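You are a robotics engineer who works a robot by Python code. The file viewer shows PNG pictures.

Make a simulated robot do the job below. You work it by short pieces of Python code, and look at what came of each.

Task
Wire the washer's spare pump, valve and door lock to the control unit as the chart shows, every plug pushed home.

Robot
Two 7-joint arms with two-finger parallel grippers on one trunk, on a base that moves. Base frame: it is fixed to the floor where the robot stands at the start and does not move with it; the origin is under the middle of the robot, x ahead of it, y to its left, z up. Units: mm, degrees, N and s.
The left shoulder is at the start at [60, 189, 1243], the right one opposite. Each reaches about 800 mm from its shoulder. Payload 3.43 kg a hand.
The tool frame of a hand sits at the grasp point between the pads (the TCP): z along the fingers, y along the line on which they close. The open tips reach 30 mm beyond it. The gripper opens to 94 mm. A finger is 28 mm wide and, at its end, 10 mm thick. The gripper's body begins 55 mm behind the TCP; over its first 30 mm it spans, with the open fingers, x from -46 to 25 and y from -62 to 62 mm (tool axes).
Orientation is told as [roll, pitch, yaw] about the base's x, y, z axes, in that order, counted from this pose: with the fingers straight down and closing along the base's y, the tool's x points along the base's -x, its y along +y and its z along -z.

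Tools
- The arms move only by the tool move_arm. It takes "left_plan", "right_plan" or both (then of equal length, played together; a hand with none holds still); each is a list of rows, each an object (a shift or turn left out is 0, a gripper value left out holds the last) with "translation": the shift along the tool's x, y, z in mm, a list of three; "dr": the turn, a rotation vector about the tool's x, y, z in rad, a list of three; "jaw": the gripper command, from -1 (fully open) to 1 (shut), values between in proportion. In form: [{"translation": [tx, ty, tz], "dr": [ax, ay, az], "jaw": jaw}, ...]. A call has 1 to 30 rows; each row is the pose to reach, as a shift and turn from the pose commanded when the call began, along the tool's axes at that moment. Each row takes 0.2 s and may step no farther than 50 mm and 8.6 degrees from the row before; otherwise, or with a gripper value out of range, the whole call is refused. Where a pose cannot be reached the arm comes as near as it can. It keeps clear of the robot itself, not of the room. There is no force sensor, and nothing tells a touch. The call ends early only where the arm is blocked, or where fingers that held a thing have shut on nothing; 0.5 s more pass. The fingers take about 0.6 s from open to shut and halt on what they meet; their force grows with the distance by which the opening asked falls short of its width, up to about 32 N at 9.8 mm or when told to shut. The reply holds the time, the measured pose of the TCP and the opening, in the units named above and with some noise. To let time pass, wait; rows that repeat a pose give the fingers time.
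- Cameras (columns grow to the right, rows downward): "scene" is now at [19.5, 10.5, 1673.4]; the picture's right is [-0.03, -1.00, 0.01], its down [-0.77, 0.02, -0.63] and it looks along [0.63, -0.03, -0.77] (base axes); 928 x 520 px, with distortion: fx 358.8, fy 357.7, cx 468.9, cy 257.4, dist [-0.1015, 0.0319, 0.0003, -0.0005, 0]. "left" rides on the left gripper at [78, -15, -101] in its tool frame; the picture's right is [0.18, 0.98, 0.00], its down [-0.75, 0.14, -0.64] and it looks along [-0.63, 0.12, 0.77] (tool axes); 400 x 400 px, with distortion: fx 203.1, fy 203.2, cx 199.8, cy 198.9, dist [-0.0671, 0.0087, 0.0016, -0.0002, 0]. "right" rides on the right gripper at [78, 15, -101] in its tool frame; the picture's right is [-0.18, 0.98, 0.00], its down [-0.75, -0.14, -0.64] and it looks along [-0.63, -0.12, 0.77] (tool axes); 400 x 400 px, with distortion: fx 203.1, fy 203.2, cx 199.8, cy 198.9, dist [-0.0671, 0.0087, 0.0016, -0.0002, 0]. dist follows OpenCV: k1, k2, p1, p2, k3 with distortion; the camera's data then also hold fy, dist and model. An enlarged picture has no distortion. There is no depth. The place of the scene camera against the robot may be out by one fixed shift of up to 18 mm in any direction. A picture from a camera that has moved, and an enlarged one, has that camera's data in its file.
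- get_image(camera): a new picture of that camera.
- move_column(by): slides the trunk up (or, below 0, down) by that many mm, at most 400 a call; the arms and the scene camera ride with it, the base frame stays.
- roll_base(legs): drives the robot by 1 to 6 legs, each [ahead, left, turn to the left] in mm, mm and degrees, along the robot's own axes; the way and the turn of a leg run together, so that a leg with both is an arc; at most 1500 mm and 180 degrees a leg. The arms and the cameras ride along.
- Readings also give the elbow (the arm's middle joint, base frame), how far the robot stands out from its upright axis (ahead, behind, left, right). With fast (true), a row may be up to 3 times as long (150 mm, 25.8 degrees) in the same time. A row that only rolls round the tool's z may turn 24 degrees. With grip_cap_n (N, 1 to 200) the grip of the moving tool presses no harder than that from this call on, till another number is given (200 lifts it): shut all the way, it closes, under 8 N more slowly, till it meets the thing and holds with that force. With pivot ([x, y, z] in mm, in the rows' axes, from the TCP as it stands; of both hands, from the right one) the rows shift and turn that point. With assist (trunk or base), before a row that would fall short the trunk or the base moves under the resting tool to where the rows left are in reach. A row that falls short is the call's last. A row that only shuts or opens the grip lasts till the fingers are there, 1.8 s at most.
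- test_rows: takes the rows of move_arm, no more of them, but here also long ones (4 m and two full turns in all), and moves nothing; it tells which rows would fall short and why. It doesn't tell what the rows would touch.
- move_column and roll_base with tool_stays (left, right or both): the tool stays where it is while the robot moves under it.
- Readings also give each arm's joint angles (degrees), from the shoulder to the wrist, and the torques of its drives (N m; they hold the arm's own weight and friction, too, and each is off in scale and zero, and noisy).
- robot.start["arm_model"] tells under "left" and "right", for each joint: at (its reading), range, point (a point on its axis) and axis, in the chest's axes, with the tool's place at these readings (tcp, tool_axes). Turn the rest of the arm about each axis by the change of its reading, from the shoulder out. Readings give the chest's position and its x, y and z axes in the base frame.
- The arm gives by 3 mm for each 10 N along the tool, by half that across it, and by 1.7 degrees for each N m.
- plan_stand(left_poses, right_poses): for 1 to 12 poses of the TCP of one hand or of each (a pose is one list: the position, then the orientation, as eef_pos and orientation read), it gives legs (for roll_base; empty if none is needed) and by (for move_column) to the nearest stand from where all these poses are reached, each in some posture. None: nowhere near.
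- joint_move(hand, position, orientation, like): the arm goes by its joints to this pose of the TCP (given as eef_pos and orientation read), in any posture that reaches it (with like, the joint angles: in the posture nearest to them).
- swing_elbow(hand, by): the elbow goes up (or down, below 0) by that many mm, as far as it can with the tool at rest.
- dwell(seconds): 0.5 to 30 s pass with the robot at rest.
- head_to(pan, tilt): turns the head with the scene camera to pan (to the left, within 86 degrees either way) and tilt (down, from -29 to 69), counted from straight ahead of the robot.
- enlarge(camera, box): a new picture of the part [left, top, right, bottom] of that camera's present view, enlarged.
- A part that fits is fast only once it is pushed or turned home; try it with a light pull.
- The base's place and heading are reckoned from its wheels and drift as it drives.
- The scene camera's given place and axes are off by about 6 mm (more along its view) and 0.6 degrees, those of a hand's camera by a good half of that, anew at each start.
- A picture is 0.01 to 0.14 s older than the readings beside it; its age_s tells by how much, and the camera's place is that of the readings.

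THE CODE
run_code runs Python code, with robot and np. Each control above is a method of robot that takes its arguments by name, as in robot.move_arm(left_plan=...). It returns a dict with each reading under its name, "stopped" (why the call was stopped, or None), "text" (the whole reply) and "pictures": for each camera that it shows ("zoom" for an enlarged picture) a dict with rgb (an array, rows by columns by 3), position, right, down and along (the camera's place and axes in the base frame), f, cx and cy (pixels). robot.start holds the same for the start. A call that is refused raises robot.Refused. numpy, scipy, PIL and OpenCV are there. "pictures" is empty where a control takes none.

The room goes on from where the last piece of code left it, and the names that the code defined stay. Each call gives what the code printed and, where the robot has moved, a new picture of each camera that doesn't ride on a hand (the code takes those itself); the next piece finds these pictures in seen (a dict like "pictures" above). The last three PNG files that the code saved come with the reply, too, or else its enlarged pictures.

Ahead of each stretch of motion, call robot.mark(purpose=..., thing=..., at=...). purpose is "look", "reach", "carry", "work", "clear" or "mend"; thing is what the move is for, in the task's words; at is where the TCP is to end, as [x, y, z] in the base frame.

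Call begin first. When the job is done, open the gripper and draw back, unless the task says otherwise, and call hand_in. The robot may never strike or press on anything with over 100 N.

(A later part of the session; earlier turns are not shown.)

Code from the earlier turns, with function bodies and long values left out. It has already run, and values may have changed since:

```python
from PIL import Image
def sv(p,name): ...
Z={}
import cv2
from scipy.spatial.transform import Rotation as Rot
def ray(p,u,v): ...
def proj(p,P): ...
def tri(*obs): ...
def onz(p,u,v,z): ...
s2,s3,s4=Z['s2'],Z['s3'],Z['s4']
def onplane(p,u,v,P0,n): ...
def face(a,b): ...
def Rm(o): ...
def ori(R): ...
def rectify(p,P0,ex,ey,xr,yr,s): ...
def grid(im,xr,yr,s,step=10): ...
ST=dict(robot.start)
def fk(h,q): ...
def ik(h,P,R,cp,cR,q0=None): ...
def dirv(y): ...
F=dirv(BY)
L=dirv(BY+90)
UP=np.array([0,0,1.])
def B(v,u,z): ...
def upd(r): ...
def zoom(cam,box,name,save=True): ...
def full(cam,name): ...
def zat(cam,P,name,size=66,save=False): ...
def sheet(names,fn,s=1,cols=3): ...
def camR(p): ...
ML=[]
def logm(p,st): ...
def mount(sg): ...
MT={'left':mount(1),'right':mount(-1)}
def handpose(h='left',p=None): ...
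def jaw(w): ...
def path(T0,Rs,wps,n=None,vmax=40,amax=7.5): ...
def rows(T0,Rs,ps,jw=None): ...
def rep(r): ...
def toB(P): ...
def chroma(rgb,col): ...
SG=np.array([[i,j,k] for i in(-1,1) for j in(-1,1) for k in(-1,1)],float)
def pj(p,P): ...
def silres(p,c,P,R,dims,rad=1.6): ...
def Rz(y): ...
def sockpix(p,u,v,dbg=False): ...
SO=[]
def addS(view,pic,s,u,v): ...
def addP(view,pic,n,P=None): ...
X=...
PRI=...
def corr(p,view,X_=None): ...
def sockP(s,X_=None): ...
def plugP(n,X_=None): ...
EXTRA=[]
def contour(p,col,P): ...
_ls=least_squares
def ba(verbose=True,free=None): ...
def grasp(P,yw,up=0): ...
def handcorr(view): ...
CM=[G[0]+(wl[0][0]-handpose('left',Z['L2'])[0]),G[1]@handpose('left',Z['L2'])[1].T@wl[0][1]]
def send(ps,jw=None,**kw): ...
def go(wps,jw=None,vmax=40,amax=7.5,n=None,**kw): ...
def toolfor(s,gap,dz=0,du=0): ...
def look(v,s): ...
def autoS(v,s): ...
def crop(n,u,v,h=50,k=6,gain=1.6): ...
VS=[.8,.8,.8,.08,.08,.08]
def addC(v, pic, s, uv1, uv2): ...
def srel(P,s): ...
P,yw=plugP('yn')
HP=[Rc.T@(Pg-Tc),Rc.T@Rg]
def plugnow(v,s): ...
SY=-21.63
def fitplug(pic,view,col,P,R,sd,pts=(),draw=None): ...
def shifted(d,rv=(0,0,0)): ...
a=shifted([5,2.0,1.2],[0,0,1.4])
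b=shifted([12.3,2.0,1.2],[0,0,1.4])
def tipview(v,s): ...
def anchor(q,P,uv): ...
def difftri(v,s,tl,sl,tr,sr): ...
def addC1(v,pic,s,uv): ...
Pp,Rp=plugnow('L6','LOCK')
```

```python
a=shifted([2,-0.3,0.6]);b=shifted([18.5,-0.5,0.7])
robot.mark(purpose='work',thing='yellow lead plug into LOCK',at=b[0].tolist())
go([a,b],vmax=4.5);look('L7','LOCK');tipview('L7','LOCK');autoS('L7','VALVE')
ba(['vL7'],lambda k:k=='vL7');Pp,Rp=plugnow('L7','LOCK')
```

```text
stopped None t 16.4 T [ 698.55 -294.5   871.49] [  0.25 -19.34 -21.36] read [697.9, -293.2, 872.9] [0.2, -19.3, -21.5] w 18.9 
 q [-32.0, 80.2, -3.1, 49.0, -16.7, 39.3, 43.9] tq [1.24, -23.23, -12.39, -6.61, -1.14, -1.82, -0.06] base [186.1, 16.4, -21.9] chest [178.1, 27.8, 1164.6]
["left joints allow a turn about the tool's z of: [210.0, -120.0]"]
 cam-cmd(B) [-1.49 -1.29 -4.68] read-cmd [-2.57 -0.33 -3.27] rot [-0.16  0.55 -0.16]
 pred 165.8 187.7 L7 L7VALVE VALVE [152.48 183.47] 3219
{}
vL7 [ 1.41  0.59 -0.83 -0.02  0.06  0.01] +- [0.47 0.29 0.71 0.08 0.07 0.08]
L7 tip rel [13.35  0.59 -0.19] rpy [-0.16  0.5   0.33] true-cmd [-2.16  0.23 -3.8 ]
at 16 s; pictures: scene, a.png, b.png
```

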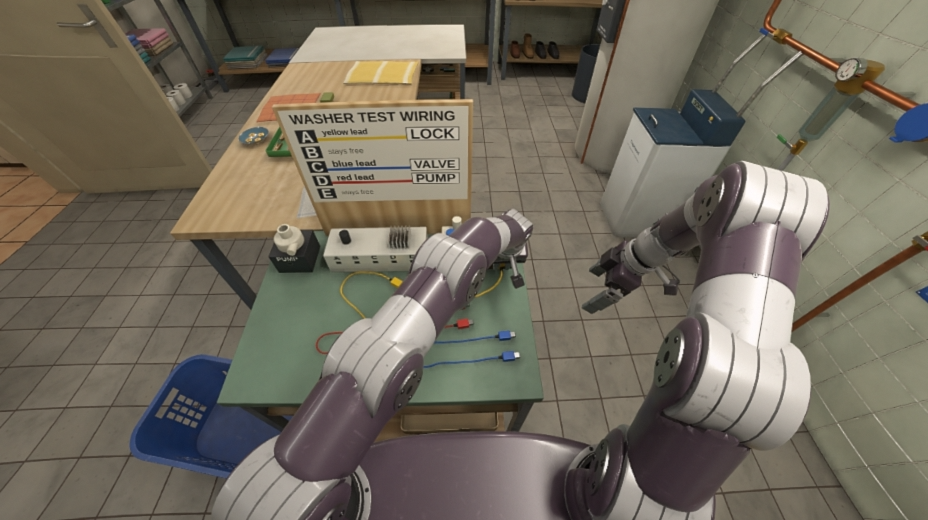

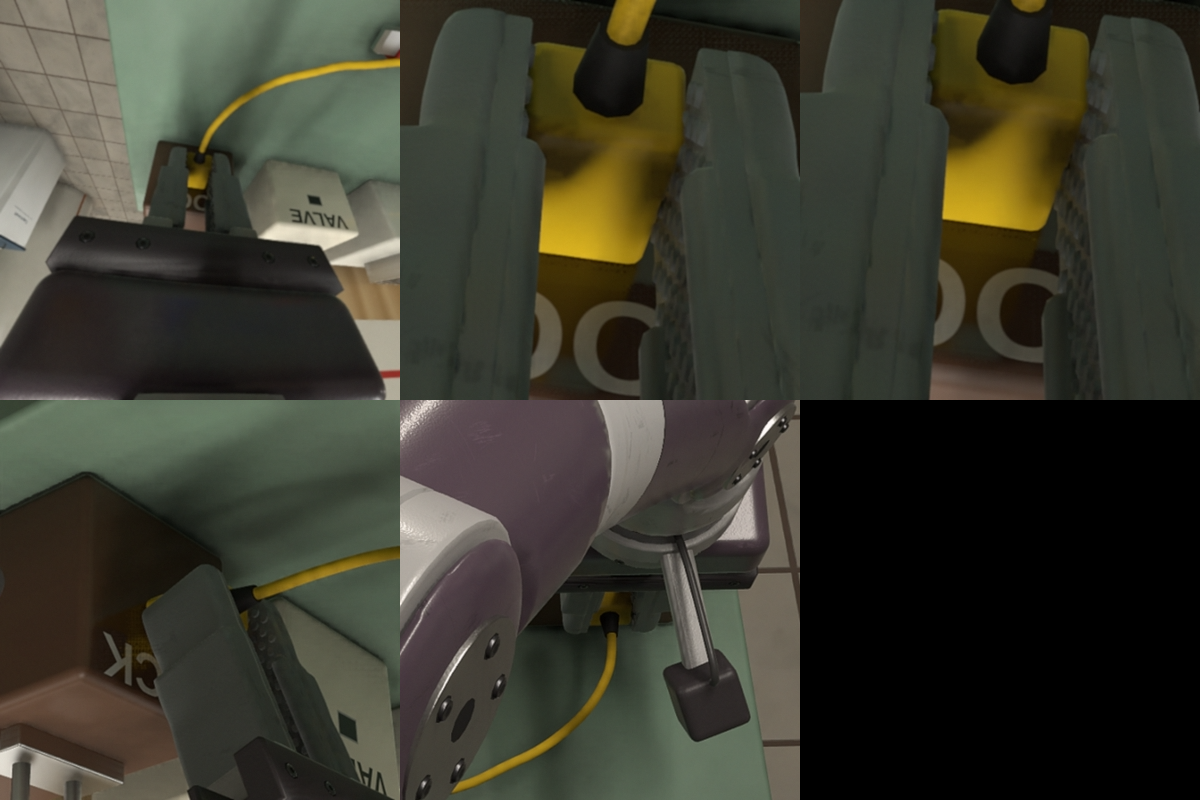

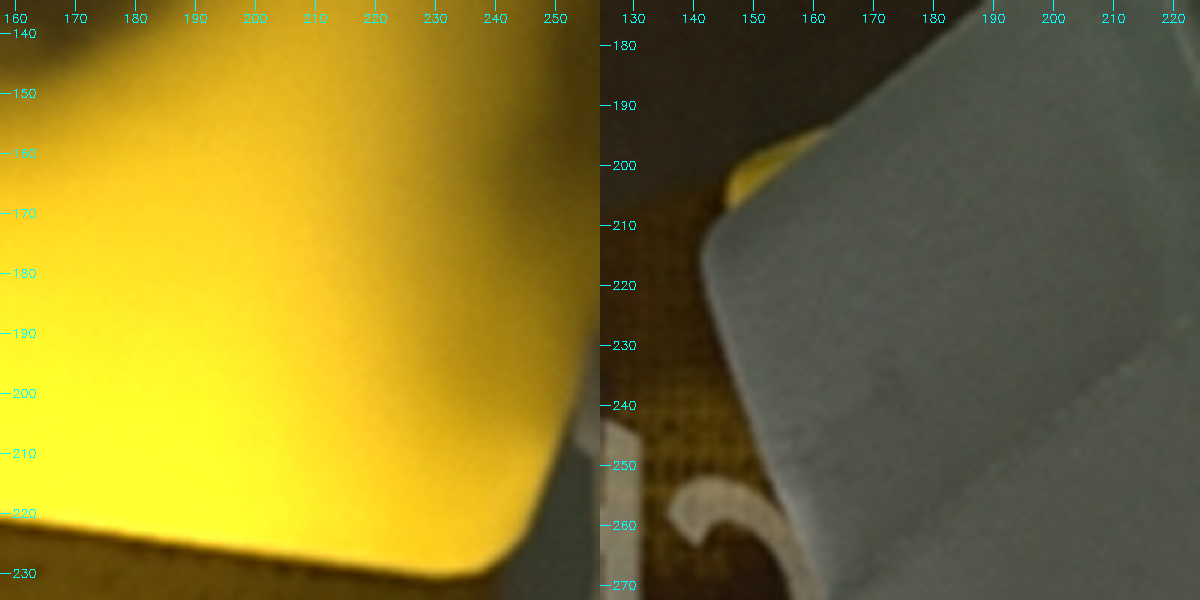

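```python
def force(tq0,st=None):
    st=ST if st is None else st
    q=np.array(st['left_joint angles'],float);cR=np.array(st['chest axes']).T
    def pt(q):
        p,r,_=fk('left',q);return cR@(p+r@HP[0])
    J=np.array([(pt(q+np.eye(7)[i]*0.01)-pt(q))/np.radians(0.01)/1000 for i in range(7)]);w=np.array([1,.6,1,1.5,4,4,4])
    return Rz(SY).T@np.linalg.lstsq(J*w[:,None],(np.array(st['left_joint torques'])-tq0)*w,rcond=None)[0]
tq0=np.array([-0.78,-21.15,-9.66,-3.86,-0.36,-0.57,-0.03]);print('F',force(tq0))
def reg(a,b,box):
    # shift of picture b against a inside box (same zoom box)
    x0,y0,x1,y1=box;A=a['rgb'].astype(np.float32);Bm=b['rgb'].astype(np.float32);k=4
    t=cv2.resize(A[y0:y1,x0:x1],None,fx=k,fy=k,interpolation=cv2.INTER_CUBIC);m=14
    X0,Y0=max(0,x0-m),max(0,y0-m);s=cv2.resize(Bm[Y0:y1+m,X0:x1+m],None,fx=k,fy=k,interpolation=cv2.INTER_CUBIC)
    r=cv2.matchTemplate(s,t,cv2.TM_CCOEFF_NORMED);_,mx,_,l=cv2.minMaxLoc(r);return np.array([l[0]/k+X0-x0,l[1]/k+Y0-y0]),round(mx,2)
LB=[166,150,232,216]
def boxat(cam,P,size=66):
    p=robot.get_image(camera=cam)['pictures'][cam];u,v=proj(p,P)[0];H,W=p['rgb'].shape[:2];sw=size*W/H;return [round(u-sw/2),round(v-size/2),round(u+sw/2),round(v+size/2)]
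RB=boxat('right',sockP('LOCK')-F*15)
zoom('left',LB,'k0',False);zoom('right',RB,'m0',False)
go([shifted([3.5,0,0])],vmax=3,n=2);print('F',force(tq0))
zoom('left',LB,'k1',False);zoom('right',RB,'m1',False)
print(reg(Z['k0'],Z['k1'],(135,255,230,360)),reg(Z['m0'],Z['m1'],(200,160,280,230)))
sheet(['k0','k1','m0','m1'],'a.png',cols=2)
```

```text
F [ 7.55 -0.12  0.93]
stopped None t 17.1 T [ 699.18 -293.49  872.61] [  0.46 -19.05 -21.52] read [698.3, -293.5, 873.1] [0.4, -19.0, -21.4] w 18.9 
 q [-31.8, 81.2, -3.6, 47.6, -16.0, 40.5, 43.0] tq [4.17, -24.59, -14.63, -8.62, -1.81, -2.79, -0.07] base [186.1, 16.3, -21.9] chest [175.8, 27.6, 1164.8]
["left joints allow a turn about the tool's z of: [210.0, -120.0]"]
 cam-cmd(B) [-4.78 -0.14 -3.56] read-cmd [-5.59 -0.49 -3.07] rot [ 0.04  0.83 -0.24]
F [14.31  0.86  1.26]
(array([ 1.25, -1.75]), 1.0) (array([-2.5,  0.5]), 0.99)
at 17 s; pictures: scene, a.png
```

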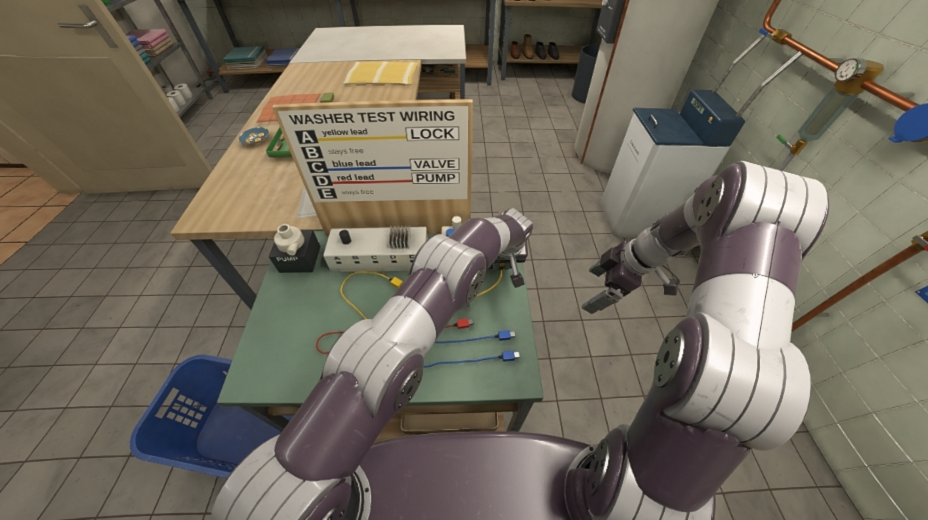

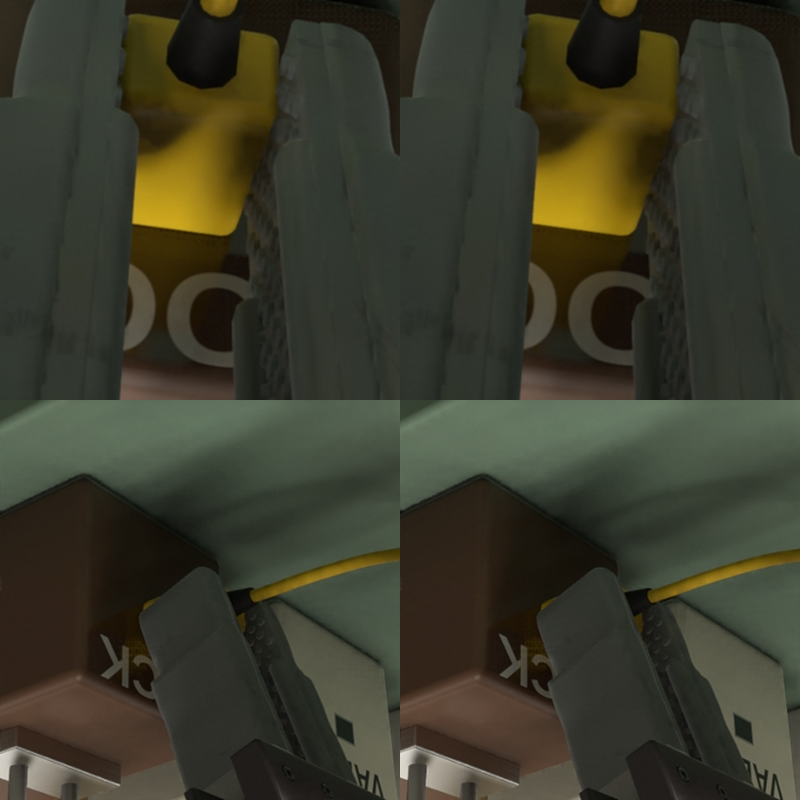

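```python
robot.mark(purpose='work',thing='light pull on the yellow plug in LOCK',at=shifted([-9,0,0])[0].tolist())
go([shifted([-9,0,0])],vmax=5,n=3);print('F',force(tq0))
zoom('left',LB,'k2',False);zoom('right',RB,'m2',False)
print(reg(Z['k0'],Z['k2'],(135,255,230,360)),reg(Z['k0'],Z['k2'],(150,20,260,110)))
for m in('m1','m2'):print(reg(Z['m0'],Z[m],(200,160,280,230)),reg(Z['m0'],Z[m],(20,50,140,120)))
full('left','t');zoom('right',[190,130,290,230],'t2',False)
sheet(['k1','k2','t','m1','m2','t2'],'a.png')
```

```text
stopped None t 17.9 T [ 697.78 -292.71  870.85] [  0.09 -19.98 -21.35] read [698.0, -293.2, 872.6] [0.1, -19.9, -21.4] w 18.9 
 q [-32.2, 78.6, -2.0, 50.9, -18.0, 37.4, 45.4] tq [-2.55, -21.23, -9.76, -3.3, -0.04, 0.33, -0.1] base [186.4, 16.2, -21.9] chest [179.9, 27.4, 1164.7]
["left joints allow a turn about the tool's z of: [220.0, -120.0]"]
 cam-cmd(B) [ 2.63  0.11 -5.32] read-cmd [ 3.02 -0.26 -3.57] rot [-0.3  -0.09 -0.2 ]
F [-6.41  0.67  4.38]
(array([ 0.25, -0.25]), 1.0) (array([-0.25, -0.25]), 0.99)
(array([-2.5,  0.5]), 0.99) (array([-1.  , -0.25]), 1.0)
(array([ 2.75, -0.75]), 0.99) (array([2.75, 0.  ]), 1.0)
at 18 s; pictures: scene, a.png
```

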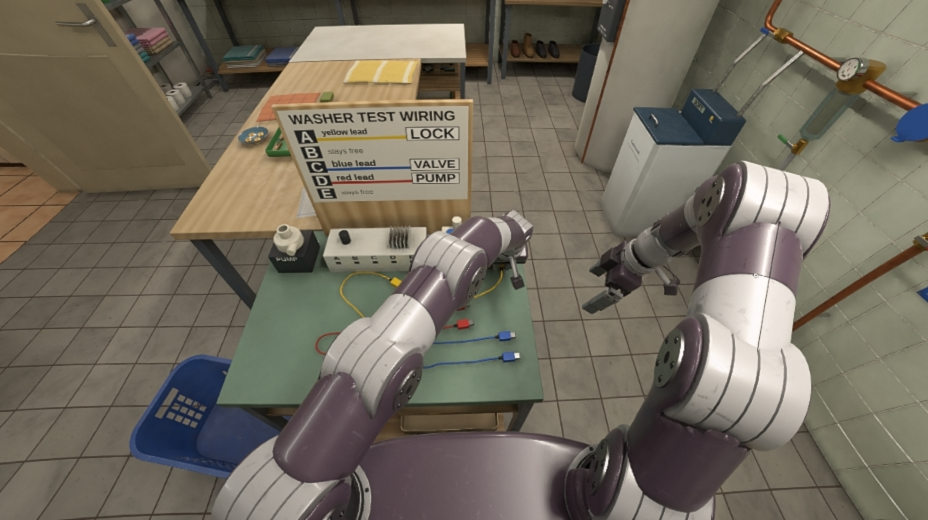

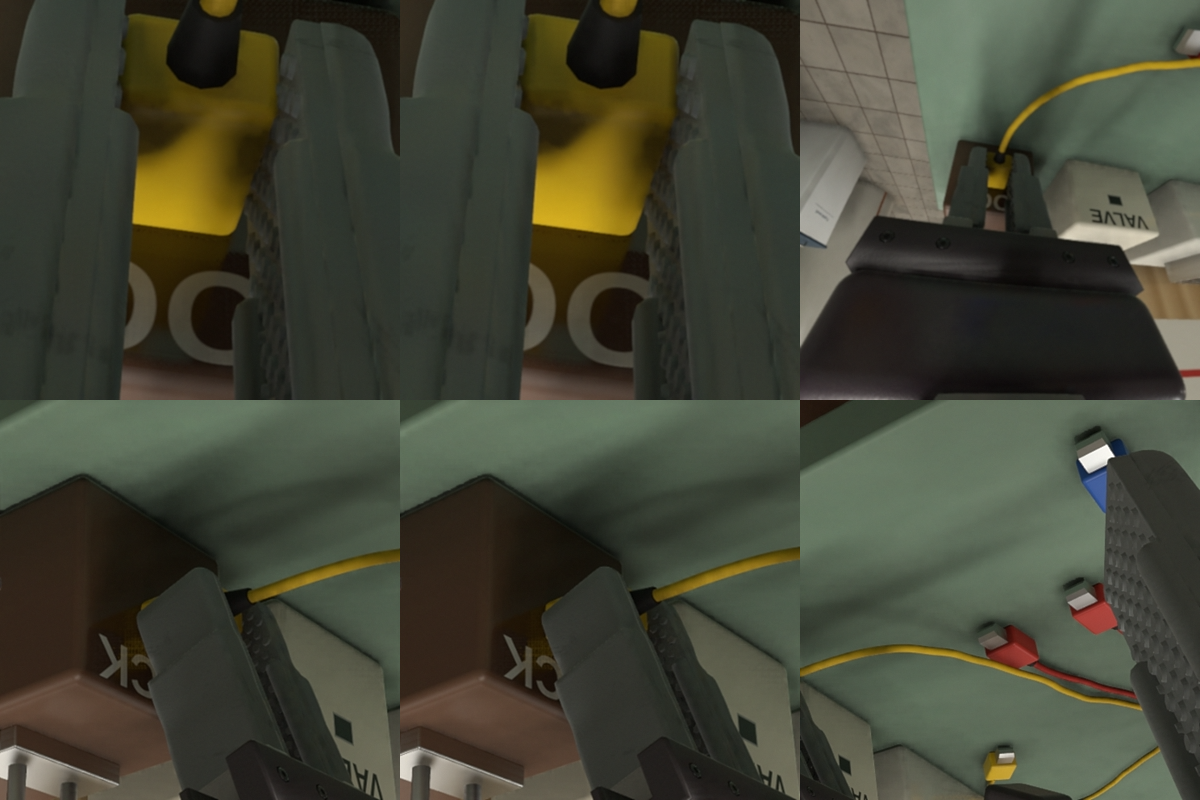

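```python
zoom('scene',[300,250,450,360],'s7')
zat('right',plugP('yf')[0],'t');sheet(['t'],'a.png',2)
```

```text
at 18 s; pictures: s7.png, a.png
```

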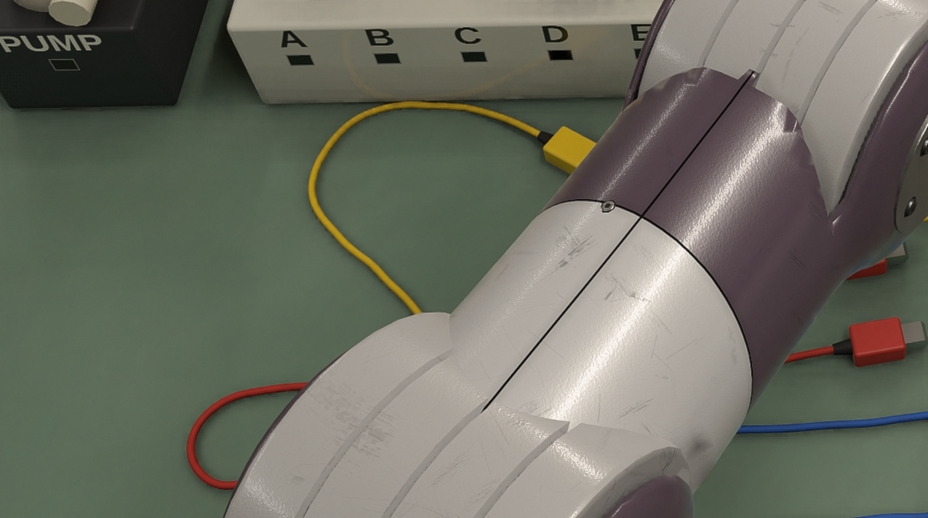

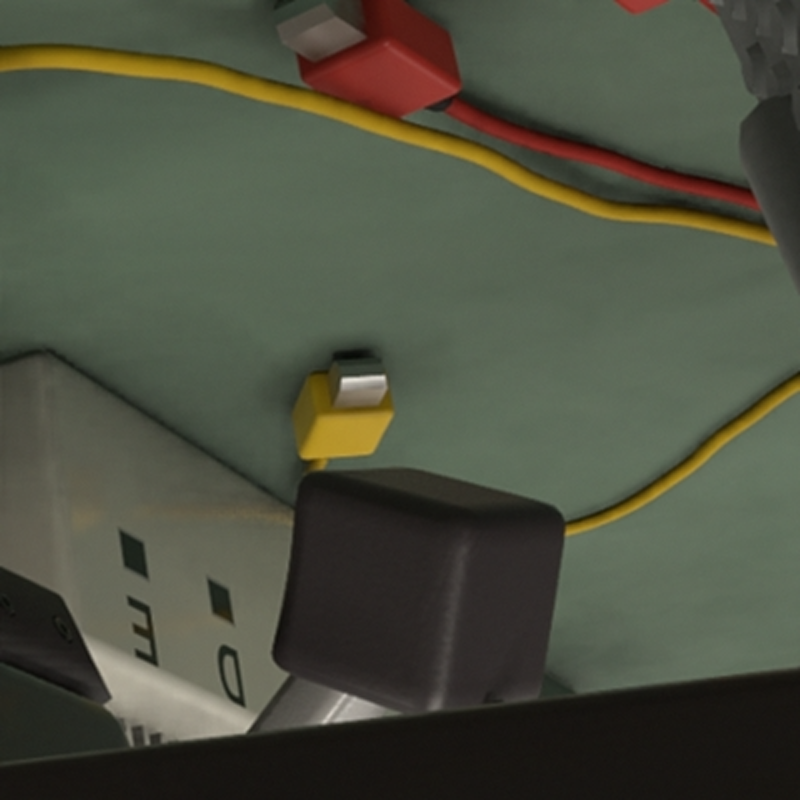

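```python
Z['R8yf']=Z['t'];zat('right',sockP('E'),'R8E');q=corr(Z['R8yf'],'R');addS('R8','R8yf','E',66.5,276.5);addS('R8','R8yf','D',110,300);addS('S8','s7','C',474,57);addS('S8','s7','A',300,60)
ba(['vR8','vS8'],lambda k:k in('vR8','vS8'))
q=corr(Z['s7'],'S8');a=onz(q,540,134,807);b=onz(q,575,152,807);print(toB(a),toB(b))
P=onz(q,574,152,807.1);R=Rz(-147)
for i in range(2):
    P,R=fitplug('s7','S8','y',P,R,[5,5,.01,.01,.01,10],pts=[('R8','R8yf',(25.3,6,4),(170,188.5)),('R8','R8yf',(25.3,-6,4),(193,188))],draw='a.png');print(toB(P),Rot.from_matrix(R).as_euler('xyz',degrees=True))
Pyf,Yyf=P,Rot.from_matrix(R).as_euler('xyz',degrees=True)[2]
q=corr(Z['L1D'],'L1');q2=corr(Z['R2D'],'R2');q3=corr(s3,'S')
for uv in [(144,190),(261,219)]:print('fin foot',toB(onz(q3,*uv,874)))
print('cu top',toB(onplane(q3,345,285,sockP('E'),F)),toB(onplane(q3,261,313,sockP('E'),F)))
print('fin top',[toB(tri((q3,*a),(q,*b))[0]) for a,b in (((144,148),(207,301)),((263,177),(41,279)))])
q4=corr(s2,'S');k=onz(q4,674,292,874);print('knob',toB(k),toB(onplane(q4,671,238,k,F)))
k=onz(q4,366,215,874);print('pump',toB(k),toB(onplane(q4,354,118,k,F)),'spout',toB(tri((q4,355,264),(corr(Z['L1PUMP'],'L1'),209,266))[0]))
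# gripper's body and camera housing in tool axes
p=Z['L4'];T,R=handpose('left',p);q=corr(p,'L')
for uv in [(47,260),(68,217),(331,247),(343,290)]:print('plate',R.T@(onplane(q,*uv,T-55*R[:,2],R[:,2])-T))
for uv in [(45,277),(347,302),(0,345),(383,392)]:print('body',R.T@(onplane(q,*uv,T+25*R[:,0],R[:,0])-T))
T,R=handpose('left');q=corr(Z['R8yf'],'R8');C=T+R@MT['left'][0]
for uv in [(150,236),(205,233),(281,254),(270,345),(137,325)]:print('cam housing',onplane(q,*uv,C,q['along'])-C)
cR=np.array(ST['chest axes']).T;cp=np.array(ST['chest position'])
for t in (0,5,10):
    print(t,ik('left',Pyf+UP*26,Rm([0,-t,Yyf]),cp,cR),ik('left',sockP('A')-F*22+UP*26,Rm([0,-t,SY]),cp,cR))
```

```text
R8 R8yf E [ 66.36 276.67] 179
R8 R8yf D [109.76 300.02] 142
S8 s7 C [473.6   56.44] 191
S8 s7 A [299.97  59.67] 194
{}
vR8 [ 0.68 -0.27 -0.05  0.03  0.07 -0.02] +- [0.59 0.59 0.79 0.06 0.06 0.08]
vS8 [ 0.    0.01 -0.03 -0.   -0.   -0.  ] +- [0.7  0.69 0.78 0.05 0.04 0.07]
[-41.97 -36.51 807.  ] [-55.28 -58.35 807.  ]
 fit [ 0.82 -0.68 -0.01 -0.    0.    2.59] inl 82 / 161 [-0.42 11.43  2.03  9.12]
[-56.37 -58.07 807.09] [  -0.      0.   -144.41]
 fit [-0.01  0.   -0.01 -0.    0.   -0.  ] inl 82 / 161 [-0.43 11.4   2.02  9.1 ]
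[-56.36 -58.07 807.09] [  -0.      0.01 -144.42]
fin foot [  9.   -41.27 874.  ]
fin foot [ 10.11 -90.99 874.  ]
cu top [ -12.44 -133.4   873.19] [ -12.44 -100.13  844.76]
fin top [array([-27.97, -49.42, 924.8 ]), array([ -7.04, -92.24, 904.03])]
knob [ 37.33  79.99 874.  ] [ 37.33  79.94 906.02]
pump [ 35.09 236.22 874.  ] [ 35.09 233.64 931.11] spout [-12.7  214.91 889.77]
plate [ -9.88 -67.58 -55.  ]
plate [ 21.5  -50.79 -55.  ]
plate [ 22.67  53.68 -55.  ]
plate [-12.07  85.59 -55.  ]
body [ 25.   -44.54 -79.56]
body [ 25.    44.77 -79.45]
body [ 25.   -45.66 -95.31]
body [  25.     42.05 -101.61]
cam housing [-1.39 -3.64 -6.14]
cam housing [-9.4   6.83 -5.78]
cam housing [-17.89  22.67  -0.01]
cam housing [-7.03 25.51 18.84]
cam housing [ 9.54 -1.3  12.26]
0 (array([  -0.71,   71.32,    4.33,   63.46,    0.11,   40.8 , -122.04]), np.float64(0.0007990959397632423)) (array([ 15.67,  77.1 ,  -1.2 ,  49.38,   0.12,  54.65, -15.61]), np.float64(0.0023521227139185305))
5 (array([   0.95,   73.95,    2.57,   60.18,    5.88,   46.13, -127.79]), np.float64(0.0011569030269052867)) (array([ 16.18,  71.42,   2.56,  56.53,   2.1 ,  44.63, -17.48]), np.float64(0.0011048428026239777))
10 (array([   2.52,   77.19,    0.57,   56.29,   10.46,   52.12, -132.07]), np.float64(0.0017430207399059246)) (array([ 16.71,  66.86,   6.02,  62.08,   5.06,  35.48, -20.45]), np.float64(0.0005349628216531551))
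at 18 s; pictures: a.png
```

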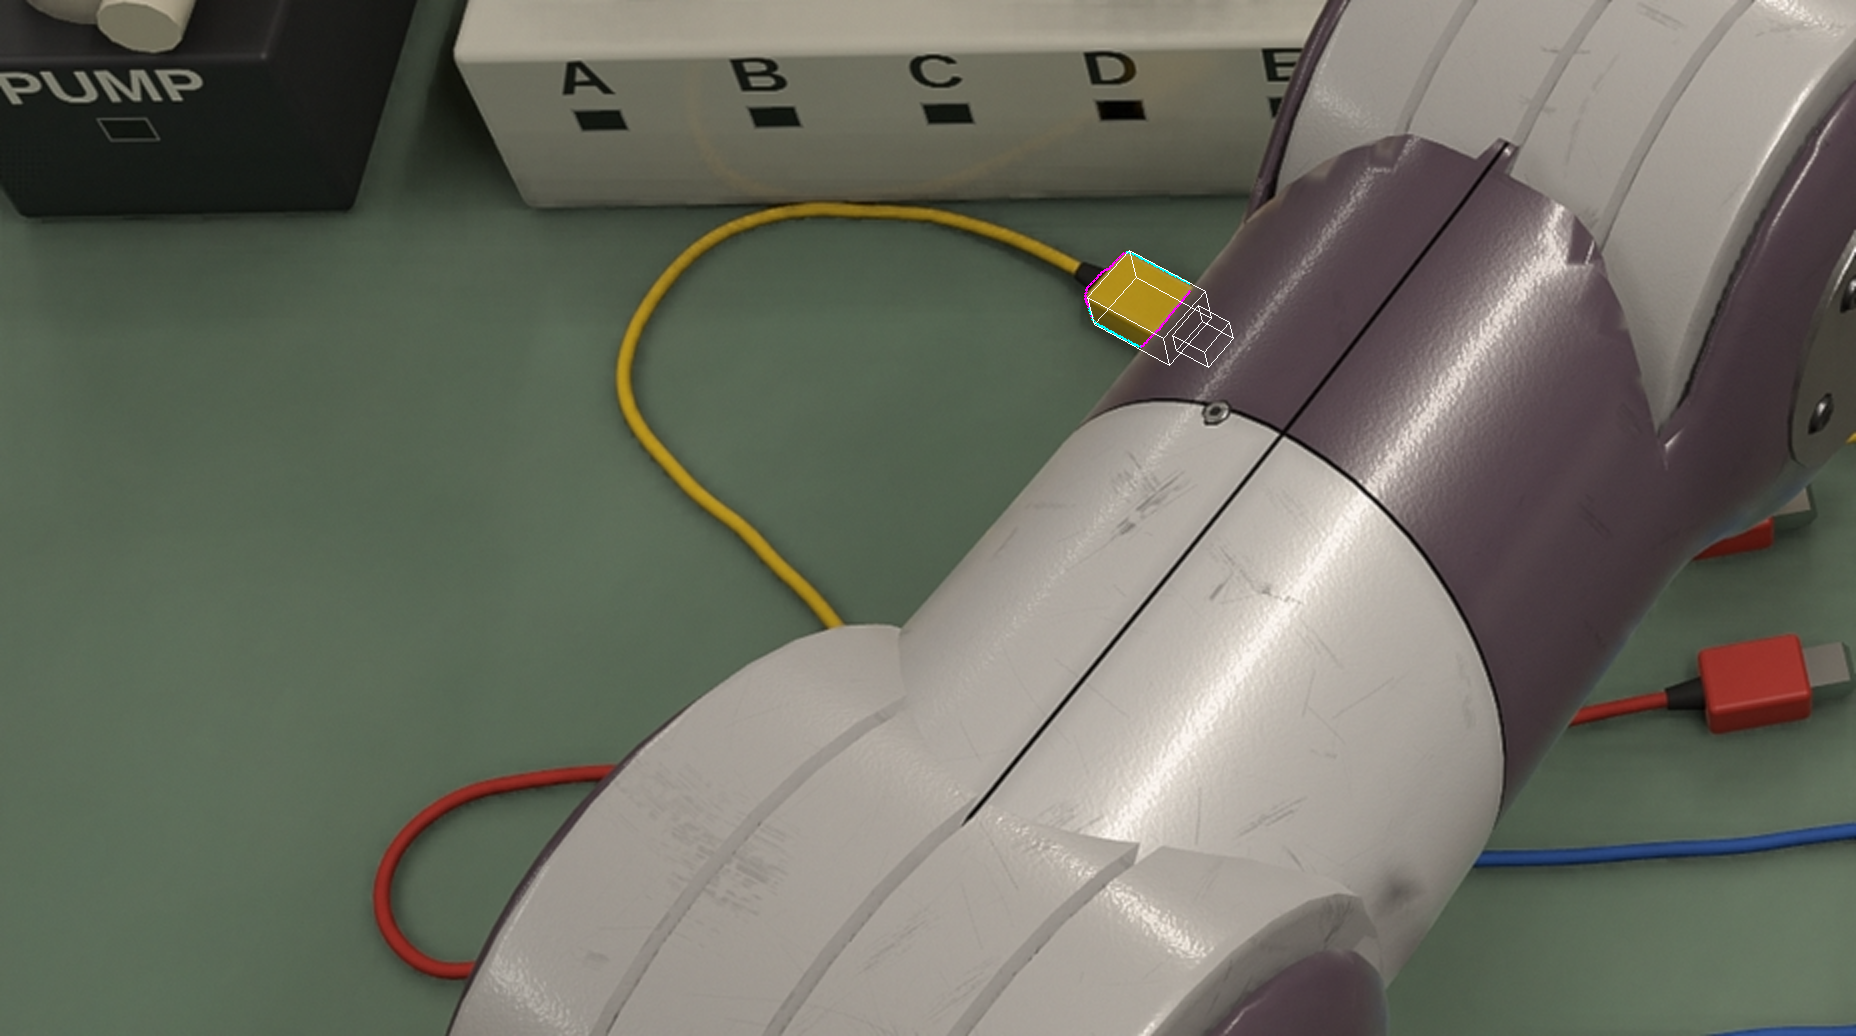

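```python
def grasp(P,yw,up=0,t=20,side=0):
    s,c=np.sin(np.radians(t)),np.cos(np.radians(t))
    return np.array([P[0],P[1],P[2]-7+1.7+30*c+13.8*s+up])-(30*s+13.8*c+4.8-14)*dirv(yw)+side*dirv(yw+90),Rm([0,-t,yw])
OFF=np.array([0,0,2.8])   # the arm sits this much under my tracked command
def cm(w):return (w[0]+OFF,w[1])
g=cm(grasp(Pyf,Yyf,36,4,-5));print(toB(g[0]))
up1=(CM[0]+UP*26-F*12,CM[1])
wps=[up1,(B(-80,-280,903),Rm([0,-15,-52])),(B(-76,-130,893),Rm([0,-7,-115])),g]
ps=[tuple(CM)]+path(CM[0],CM[1],wps,vmax=36,amax=8);tx=robot.test_rows(left_plan=rows(CM[0],CM[1],ps))['text'];print(len(ps),tx)
assert 'every row' in tx
robot.mark(purpose='clear',thing='yellow plug in LOCK',at=up1[0].tolist())
send(ps[:1],jaw(38))
robot.mark(purpose='reach',thing='yellow lead, other plug',at=grasp(Pyf,Yyf,0,4,-5)[0].tolist())
send(ps[1:])
full('left','L9');zat('left',Pyf,'L9p');zat('right',Pyf+UP*40,'t')
sheet(['L9','L9p','t'],'a.png');zoom('scene',[340,210,530,350],'s8')
```

```text
[-57.01 -49.76 871.48]
19 every row is in reach
stopped None t 18.7 T [ 695.32 -292.58  872.13] [  0.57 -20.11 -21.52] read [694.8, -293.0, 873.3] [0.5, -20.1, -21.6] w 37.7 
 q [-32.5, 78.2, -1.8, 51.4, -18.7, 37.4, 46.1] tq [-1.04, -20.69, -10.1, -4.02, -0.37, -0.45, -0.09] base [186.1, 16.4, -21.9] chest [178.9, 27.6, 1163.9]
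["left joints allow a turn about the tool's z of: [220.0, -120.0]"]
 cam-cmd(B) [ 0.31 -0.69 -4.04] read-cmd [-0.02 -1.27 -2.87] rot [ 0.15 -0.22 -0.2 ]
stopped None t 22.6 T [790.16 -22.71 867.11] [   0.11   -4.05 -144.32] read [790.9, -22.2, 868.5] [0.0, -4.0, -144.4] w 37.7 
 q [0.4, 70.1, 3.5, 59.4, 3.8, 49.5, -125.5] tq [-1.74, -20.08, -9.41, -3.16, -0.2, -0.26, -0.08] base [186.2, 16.3, -21.9] chest [181.0, 28.5, 1164.1]
["left joints allow a turn about the tool's z of: [40.0, -300.0]"]
 cam-cmd(B) [ 1.67 -1.3  -4.37] read-cmd [ 2.17 -0.54 -2.98] rot [-0.1  -0.07  0.11]
at 23 s; pictures: scene, a.png, s8.png
```

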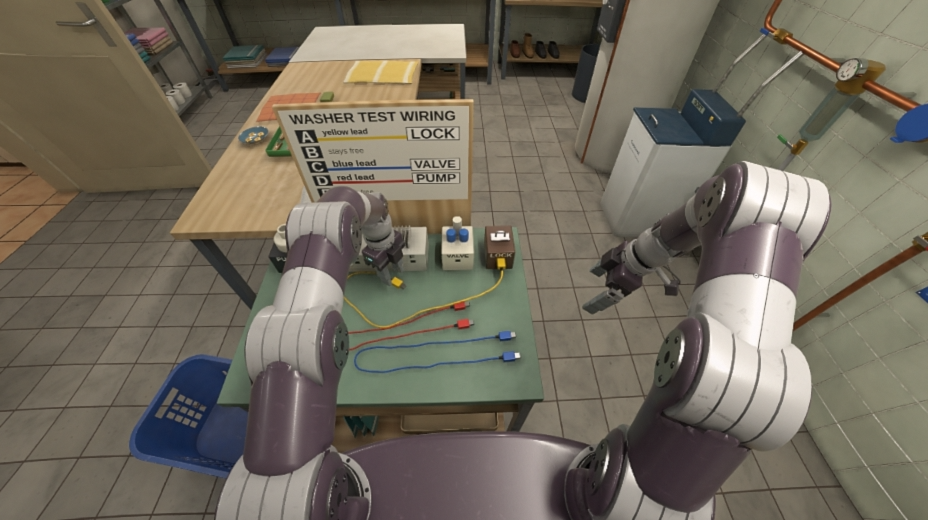

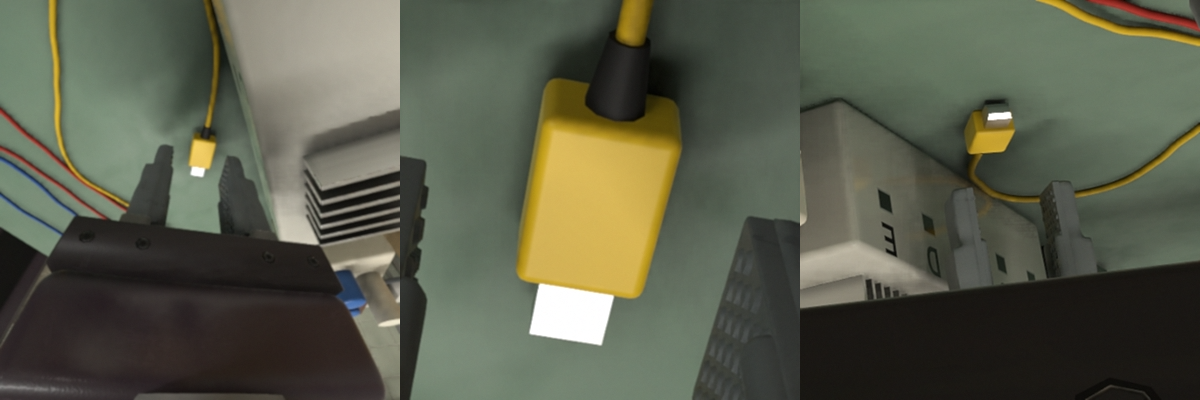

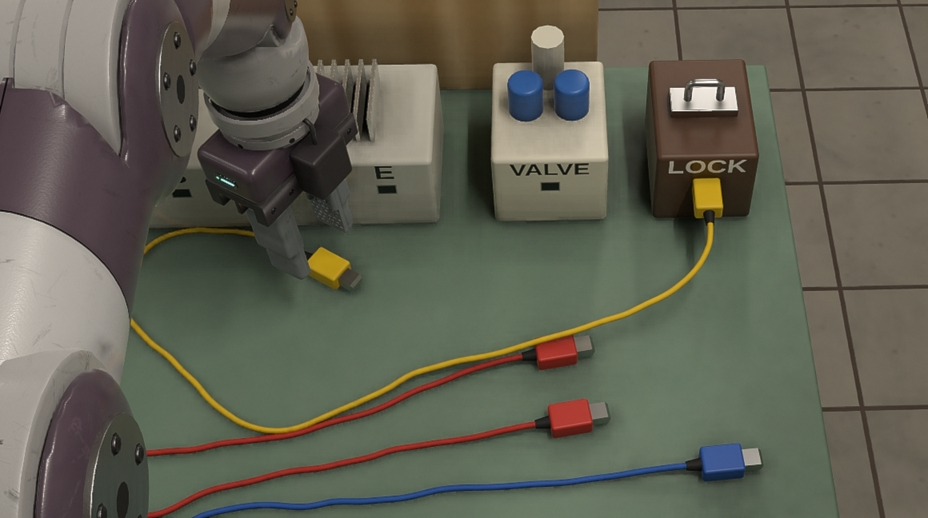

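```python
def initview(v):
    T,R=handpose('left',Z[v]);d=(np.array(ST['left_eef_pos'])-[0,0,0.6]-T)*0.5
    m=np.r_[camR(Z[v]).T@d,0,0,0];X['v'+v]=m.copy();PRI['v'+v]=(m,[.6,.6,.6,.08,.08,.08])
initview('L9')
P,R=fitplug('L9p','L9','y',Pyf,Rz(Yyf),[4,4,.5,.1,.1,5],pts=[('L9','L9p',(25.3,6,4),(201.5,345.5)),('L9','L9p',(25.3,-6,4),(129,334))],draw='a.png')
yw=Rot.from_matrix(R).as_euler('xyz',degrees=True)[2];Tc,Rc=handcorr('L9');print(toB(P),yw,R.T@(P-Tc),Rz(SY).T@(Tc-CM[0]))
q=corr(Z['L9'],'L9');print([toB(onplane(q,*uv,B(0,u,0),L)) for uv,u in (((304,166),-41),((318,243),-91))])
print(np.mean([a for a,b in ML],0),np.std([a for a,b in ML],0))
```

```text
fit [-1.1   1.39 -0.46  0.03 -0.   -0.14] inl 115 / 129 [ 0.55 -0.03 -0.43 -0.22]
[-54.61 -57.88 806.63] -144.5588778951 [  5.8    4.26 -60.88] [ 1.91 -0.93 -3.97]
[array([  6.37, -41.  , 884.3 ]), array([  8.15, -91.  , 898.52])]
[ 78.27 -14.62 -99.97] [0.78 1.01 0.66]
at 23 s; pictures: a.png
```

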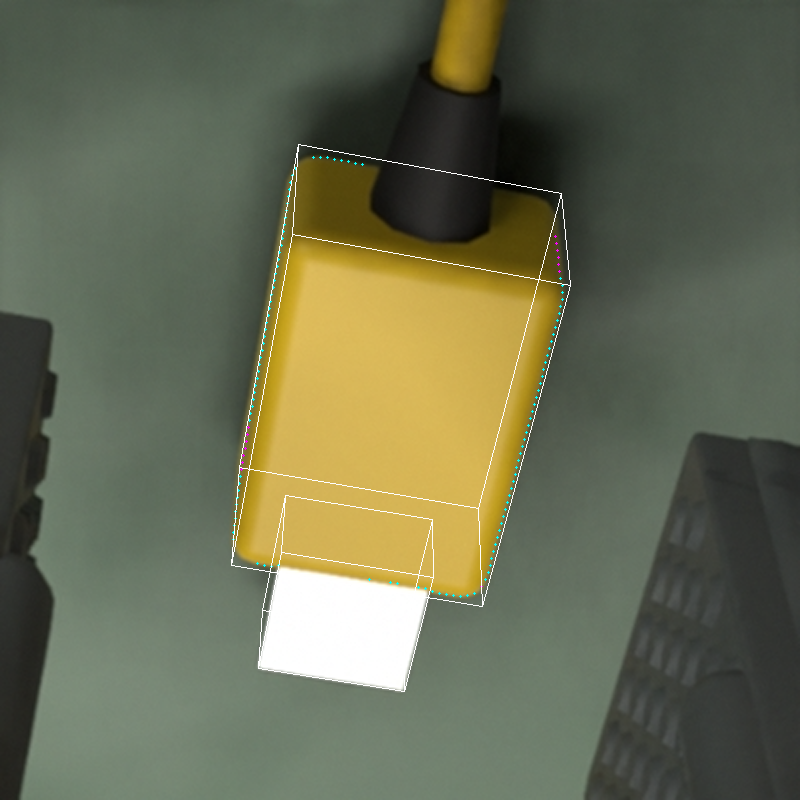

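```python
def pick(v,P,yw,t,side,up,thing):
    Tc,Rc=handcorr(v);G=grasp(P,yw,up,t,side);tg=(CM[0]+G[0]-Tc,G[1]@Rc.T@CM[1])
    robot.mark(purpose='reach',thing=thing,at=G[0].tolist())
    ps=path(CM[0],CM[1],[(tg[0]+UP*16,tg[1]),tg],vmax=15);n0=len(ps)
    return send(ps+[tg,tg],lambda i,n:JW[0] if i<n0 else (jaw(24) if i==n0 else 1.0))
JW=[jaw(38)]
pick('L9',P,yw,4,-6,-1.0,'yellow lead, other plug')
def held(v,P):
    full('left',v);initview(v);T,R=handpose('left',Z[v]);P=P-R[:,1]*np.dot(P-T,R[:,1]);zat('left',P-R[:,0]*5,v+'p');zat('right',P+UP*20,'t')
    sheet([v,v+'p','t'],'a.png');return P
P=held('L10',P)
def tipcrop(v,pic,P,R):
    u,w=pj(corr(Z[pic],v),P+R@[25.3,3,4])[0][0];return crop(pic,int(u),int(w),40,7,1.4)
sheet([tipcrop('L10','L10p',P,Rz(yw))],'b.png')
```

```text
stopped None t 24.7 T [789.77 -20.3  831.75] [  -0.17   -4.26 -144.8 ] read [789.4, -19.2, 832.8] [0.0, -4.1, -144.8] w 18.9 
 q [0.5, 75.1, 3.9, 56.0, 4.0, 47.8, -126.3] tq [-1.29, -19.46, -9.22, -3.22, -0.11, -0.25, -0.08] base [186.2, 16.3, -21.9] chest [180.8, 28.5, 1164.1]
["left joints allow a turn about the tool's z of: [40.0, -300.0]"]
 cam-cmd(B) [ 1.39 -0.85 -3.44] read-cmd [ 0.64  0.03 -2.39] rot [-0.22  0.21 -0.15]
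at 25 s; pictures: scene, a.png, b.png
```

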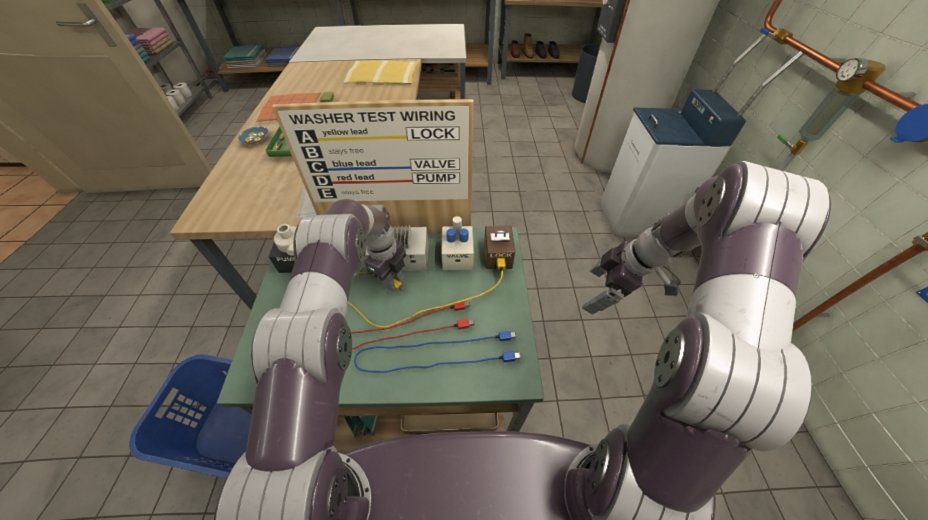

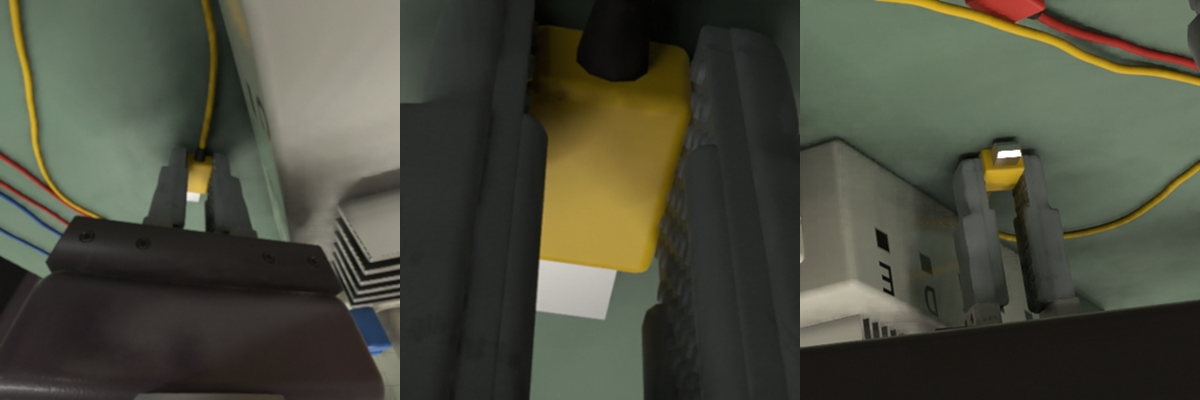

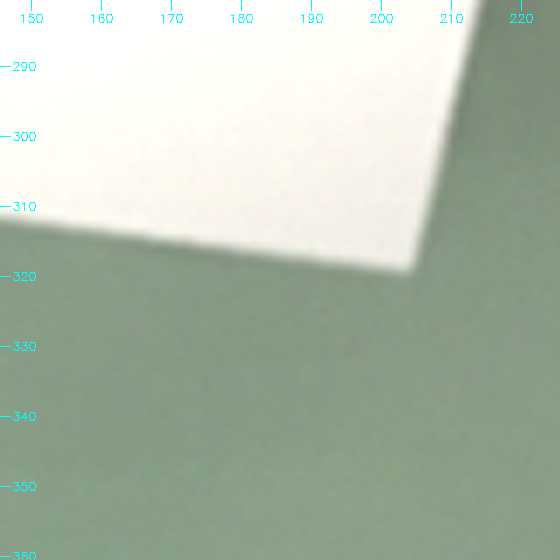

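```python
def sethp(v,col,P,yw,uv,z=807.1):
    Tc,Rc=handcorr(v);P=np.array([P[0],P[1],z])
    Pg,Rg=fitplug(v+'p',v,col,P,Rz(ori(Rc)[2]),[1.0,.7,.4,.3,.3,.5],pts=[(v,v+'p',(25.3,6,4),uv)])
    HP[:]=[Rc.T@(Pg-Tc),Rc.T@Rg];print('HP',HP[0],Rg.T@(Pg-Tc),Rot.from_matrix(Rg).as_euler('xyz',degrees=True)-[0,0,ori(Rc)[2]])
sethp('L10','y',P,yw,(204.6,319.4))
OFF=np.array([0,0,3.4])-F*0.5
pre=cm(toolfor('A',15));print(toB(pre[0]),ori(pre[1]))
wps=[(CM[0]+UP*16-F*12+L*6,Rm([0,-4,-138])),(B(-72,20,863),Rm([0,-4,-108])),(B(-70,85,870),Rm([0,-4,-65])),pre]
ps=path(CM[0],CM[1],wps,vmax=30,amax=8);tx=robot.test_rows(left_plan=rows(CM[0],CM[1],ps+[(pre[0]+F*36,pre[1])]))['text'];print(len(ps),tx)
assert 'every row' in tx
robot.mark(purpose='carry',thing='yellow lead to socket A',at=pre[0].tolist())
send(ps);look('L11','A');initview('L11');tipview('L11','A');autoS('L11','B');autoS('L11','C')
```

```text
fit [-1.21 -0.54 -0.18  0.01 -0.02 -0.08] inl 39 / 61 [ 0.21 -0.07]
HP [-3.49  0.02 25.38] [  5.36  -0.06 -25.06] [ 0.01 -0.02 -0.08]
[-61.58  98.79 873.39] [ -0.18  -4.24 -21.55]
17 every row is in reach
stopped None t 29.2 T [842.19 115.97 869.39] [ -0.32  -4.31 -21.83] read [840.6, 117.1, 870.7] [-0.2, -4.2, -21.8] w 18.8 
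 q [15.5, 66.6, 6.3, 62.0, 1.2, 41.4, -16.4] tq [-1.16, -19.74, -9.39, -3.44, -0.16, -0.24, -0.06] base [186.2, 16.3, -21.9] chest [181.1, 28.8, 1164.1]
["left joints allow a turn about the tool's z of: [150.0, -190.0]"]
 cam-cmd(B) [ 2.53 -1.78 -4.  ] read-cmd [ 0.63 -1.33 -2.69] rot [-0.14 -0.07 -0.29]
 pred 198.4 189.4 L11 L11B B [191.37 189.8 ] 3885
 pred 211.0 192.7 L11 L11C C [206.04 193.52] 3857
at 29 s; pictures: scene, a.png, b.png
```

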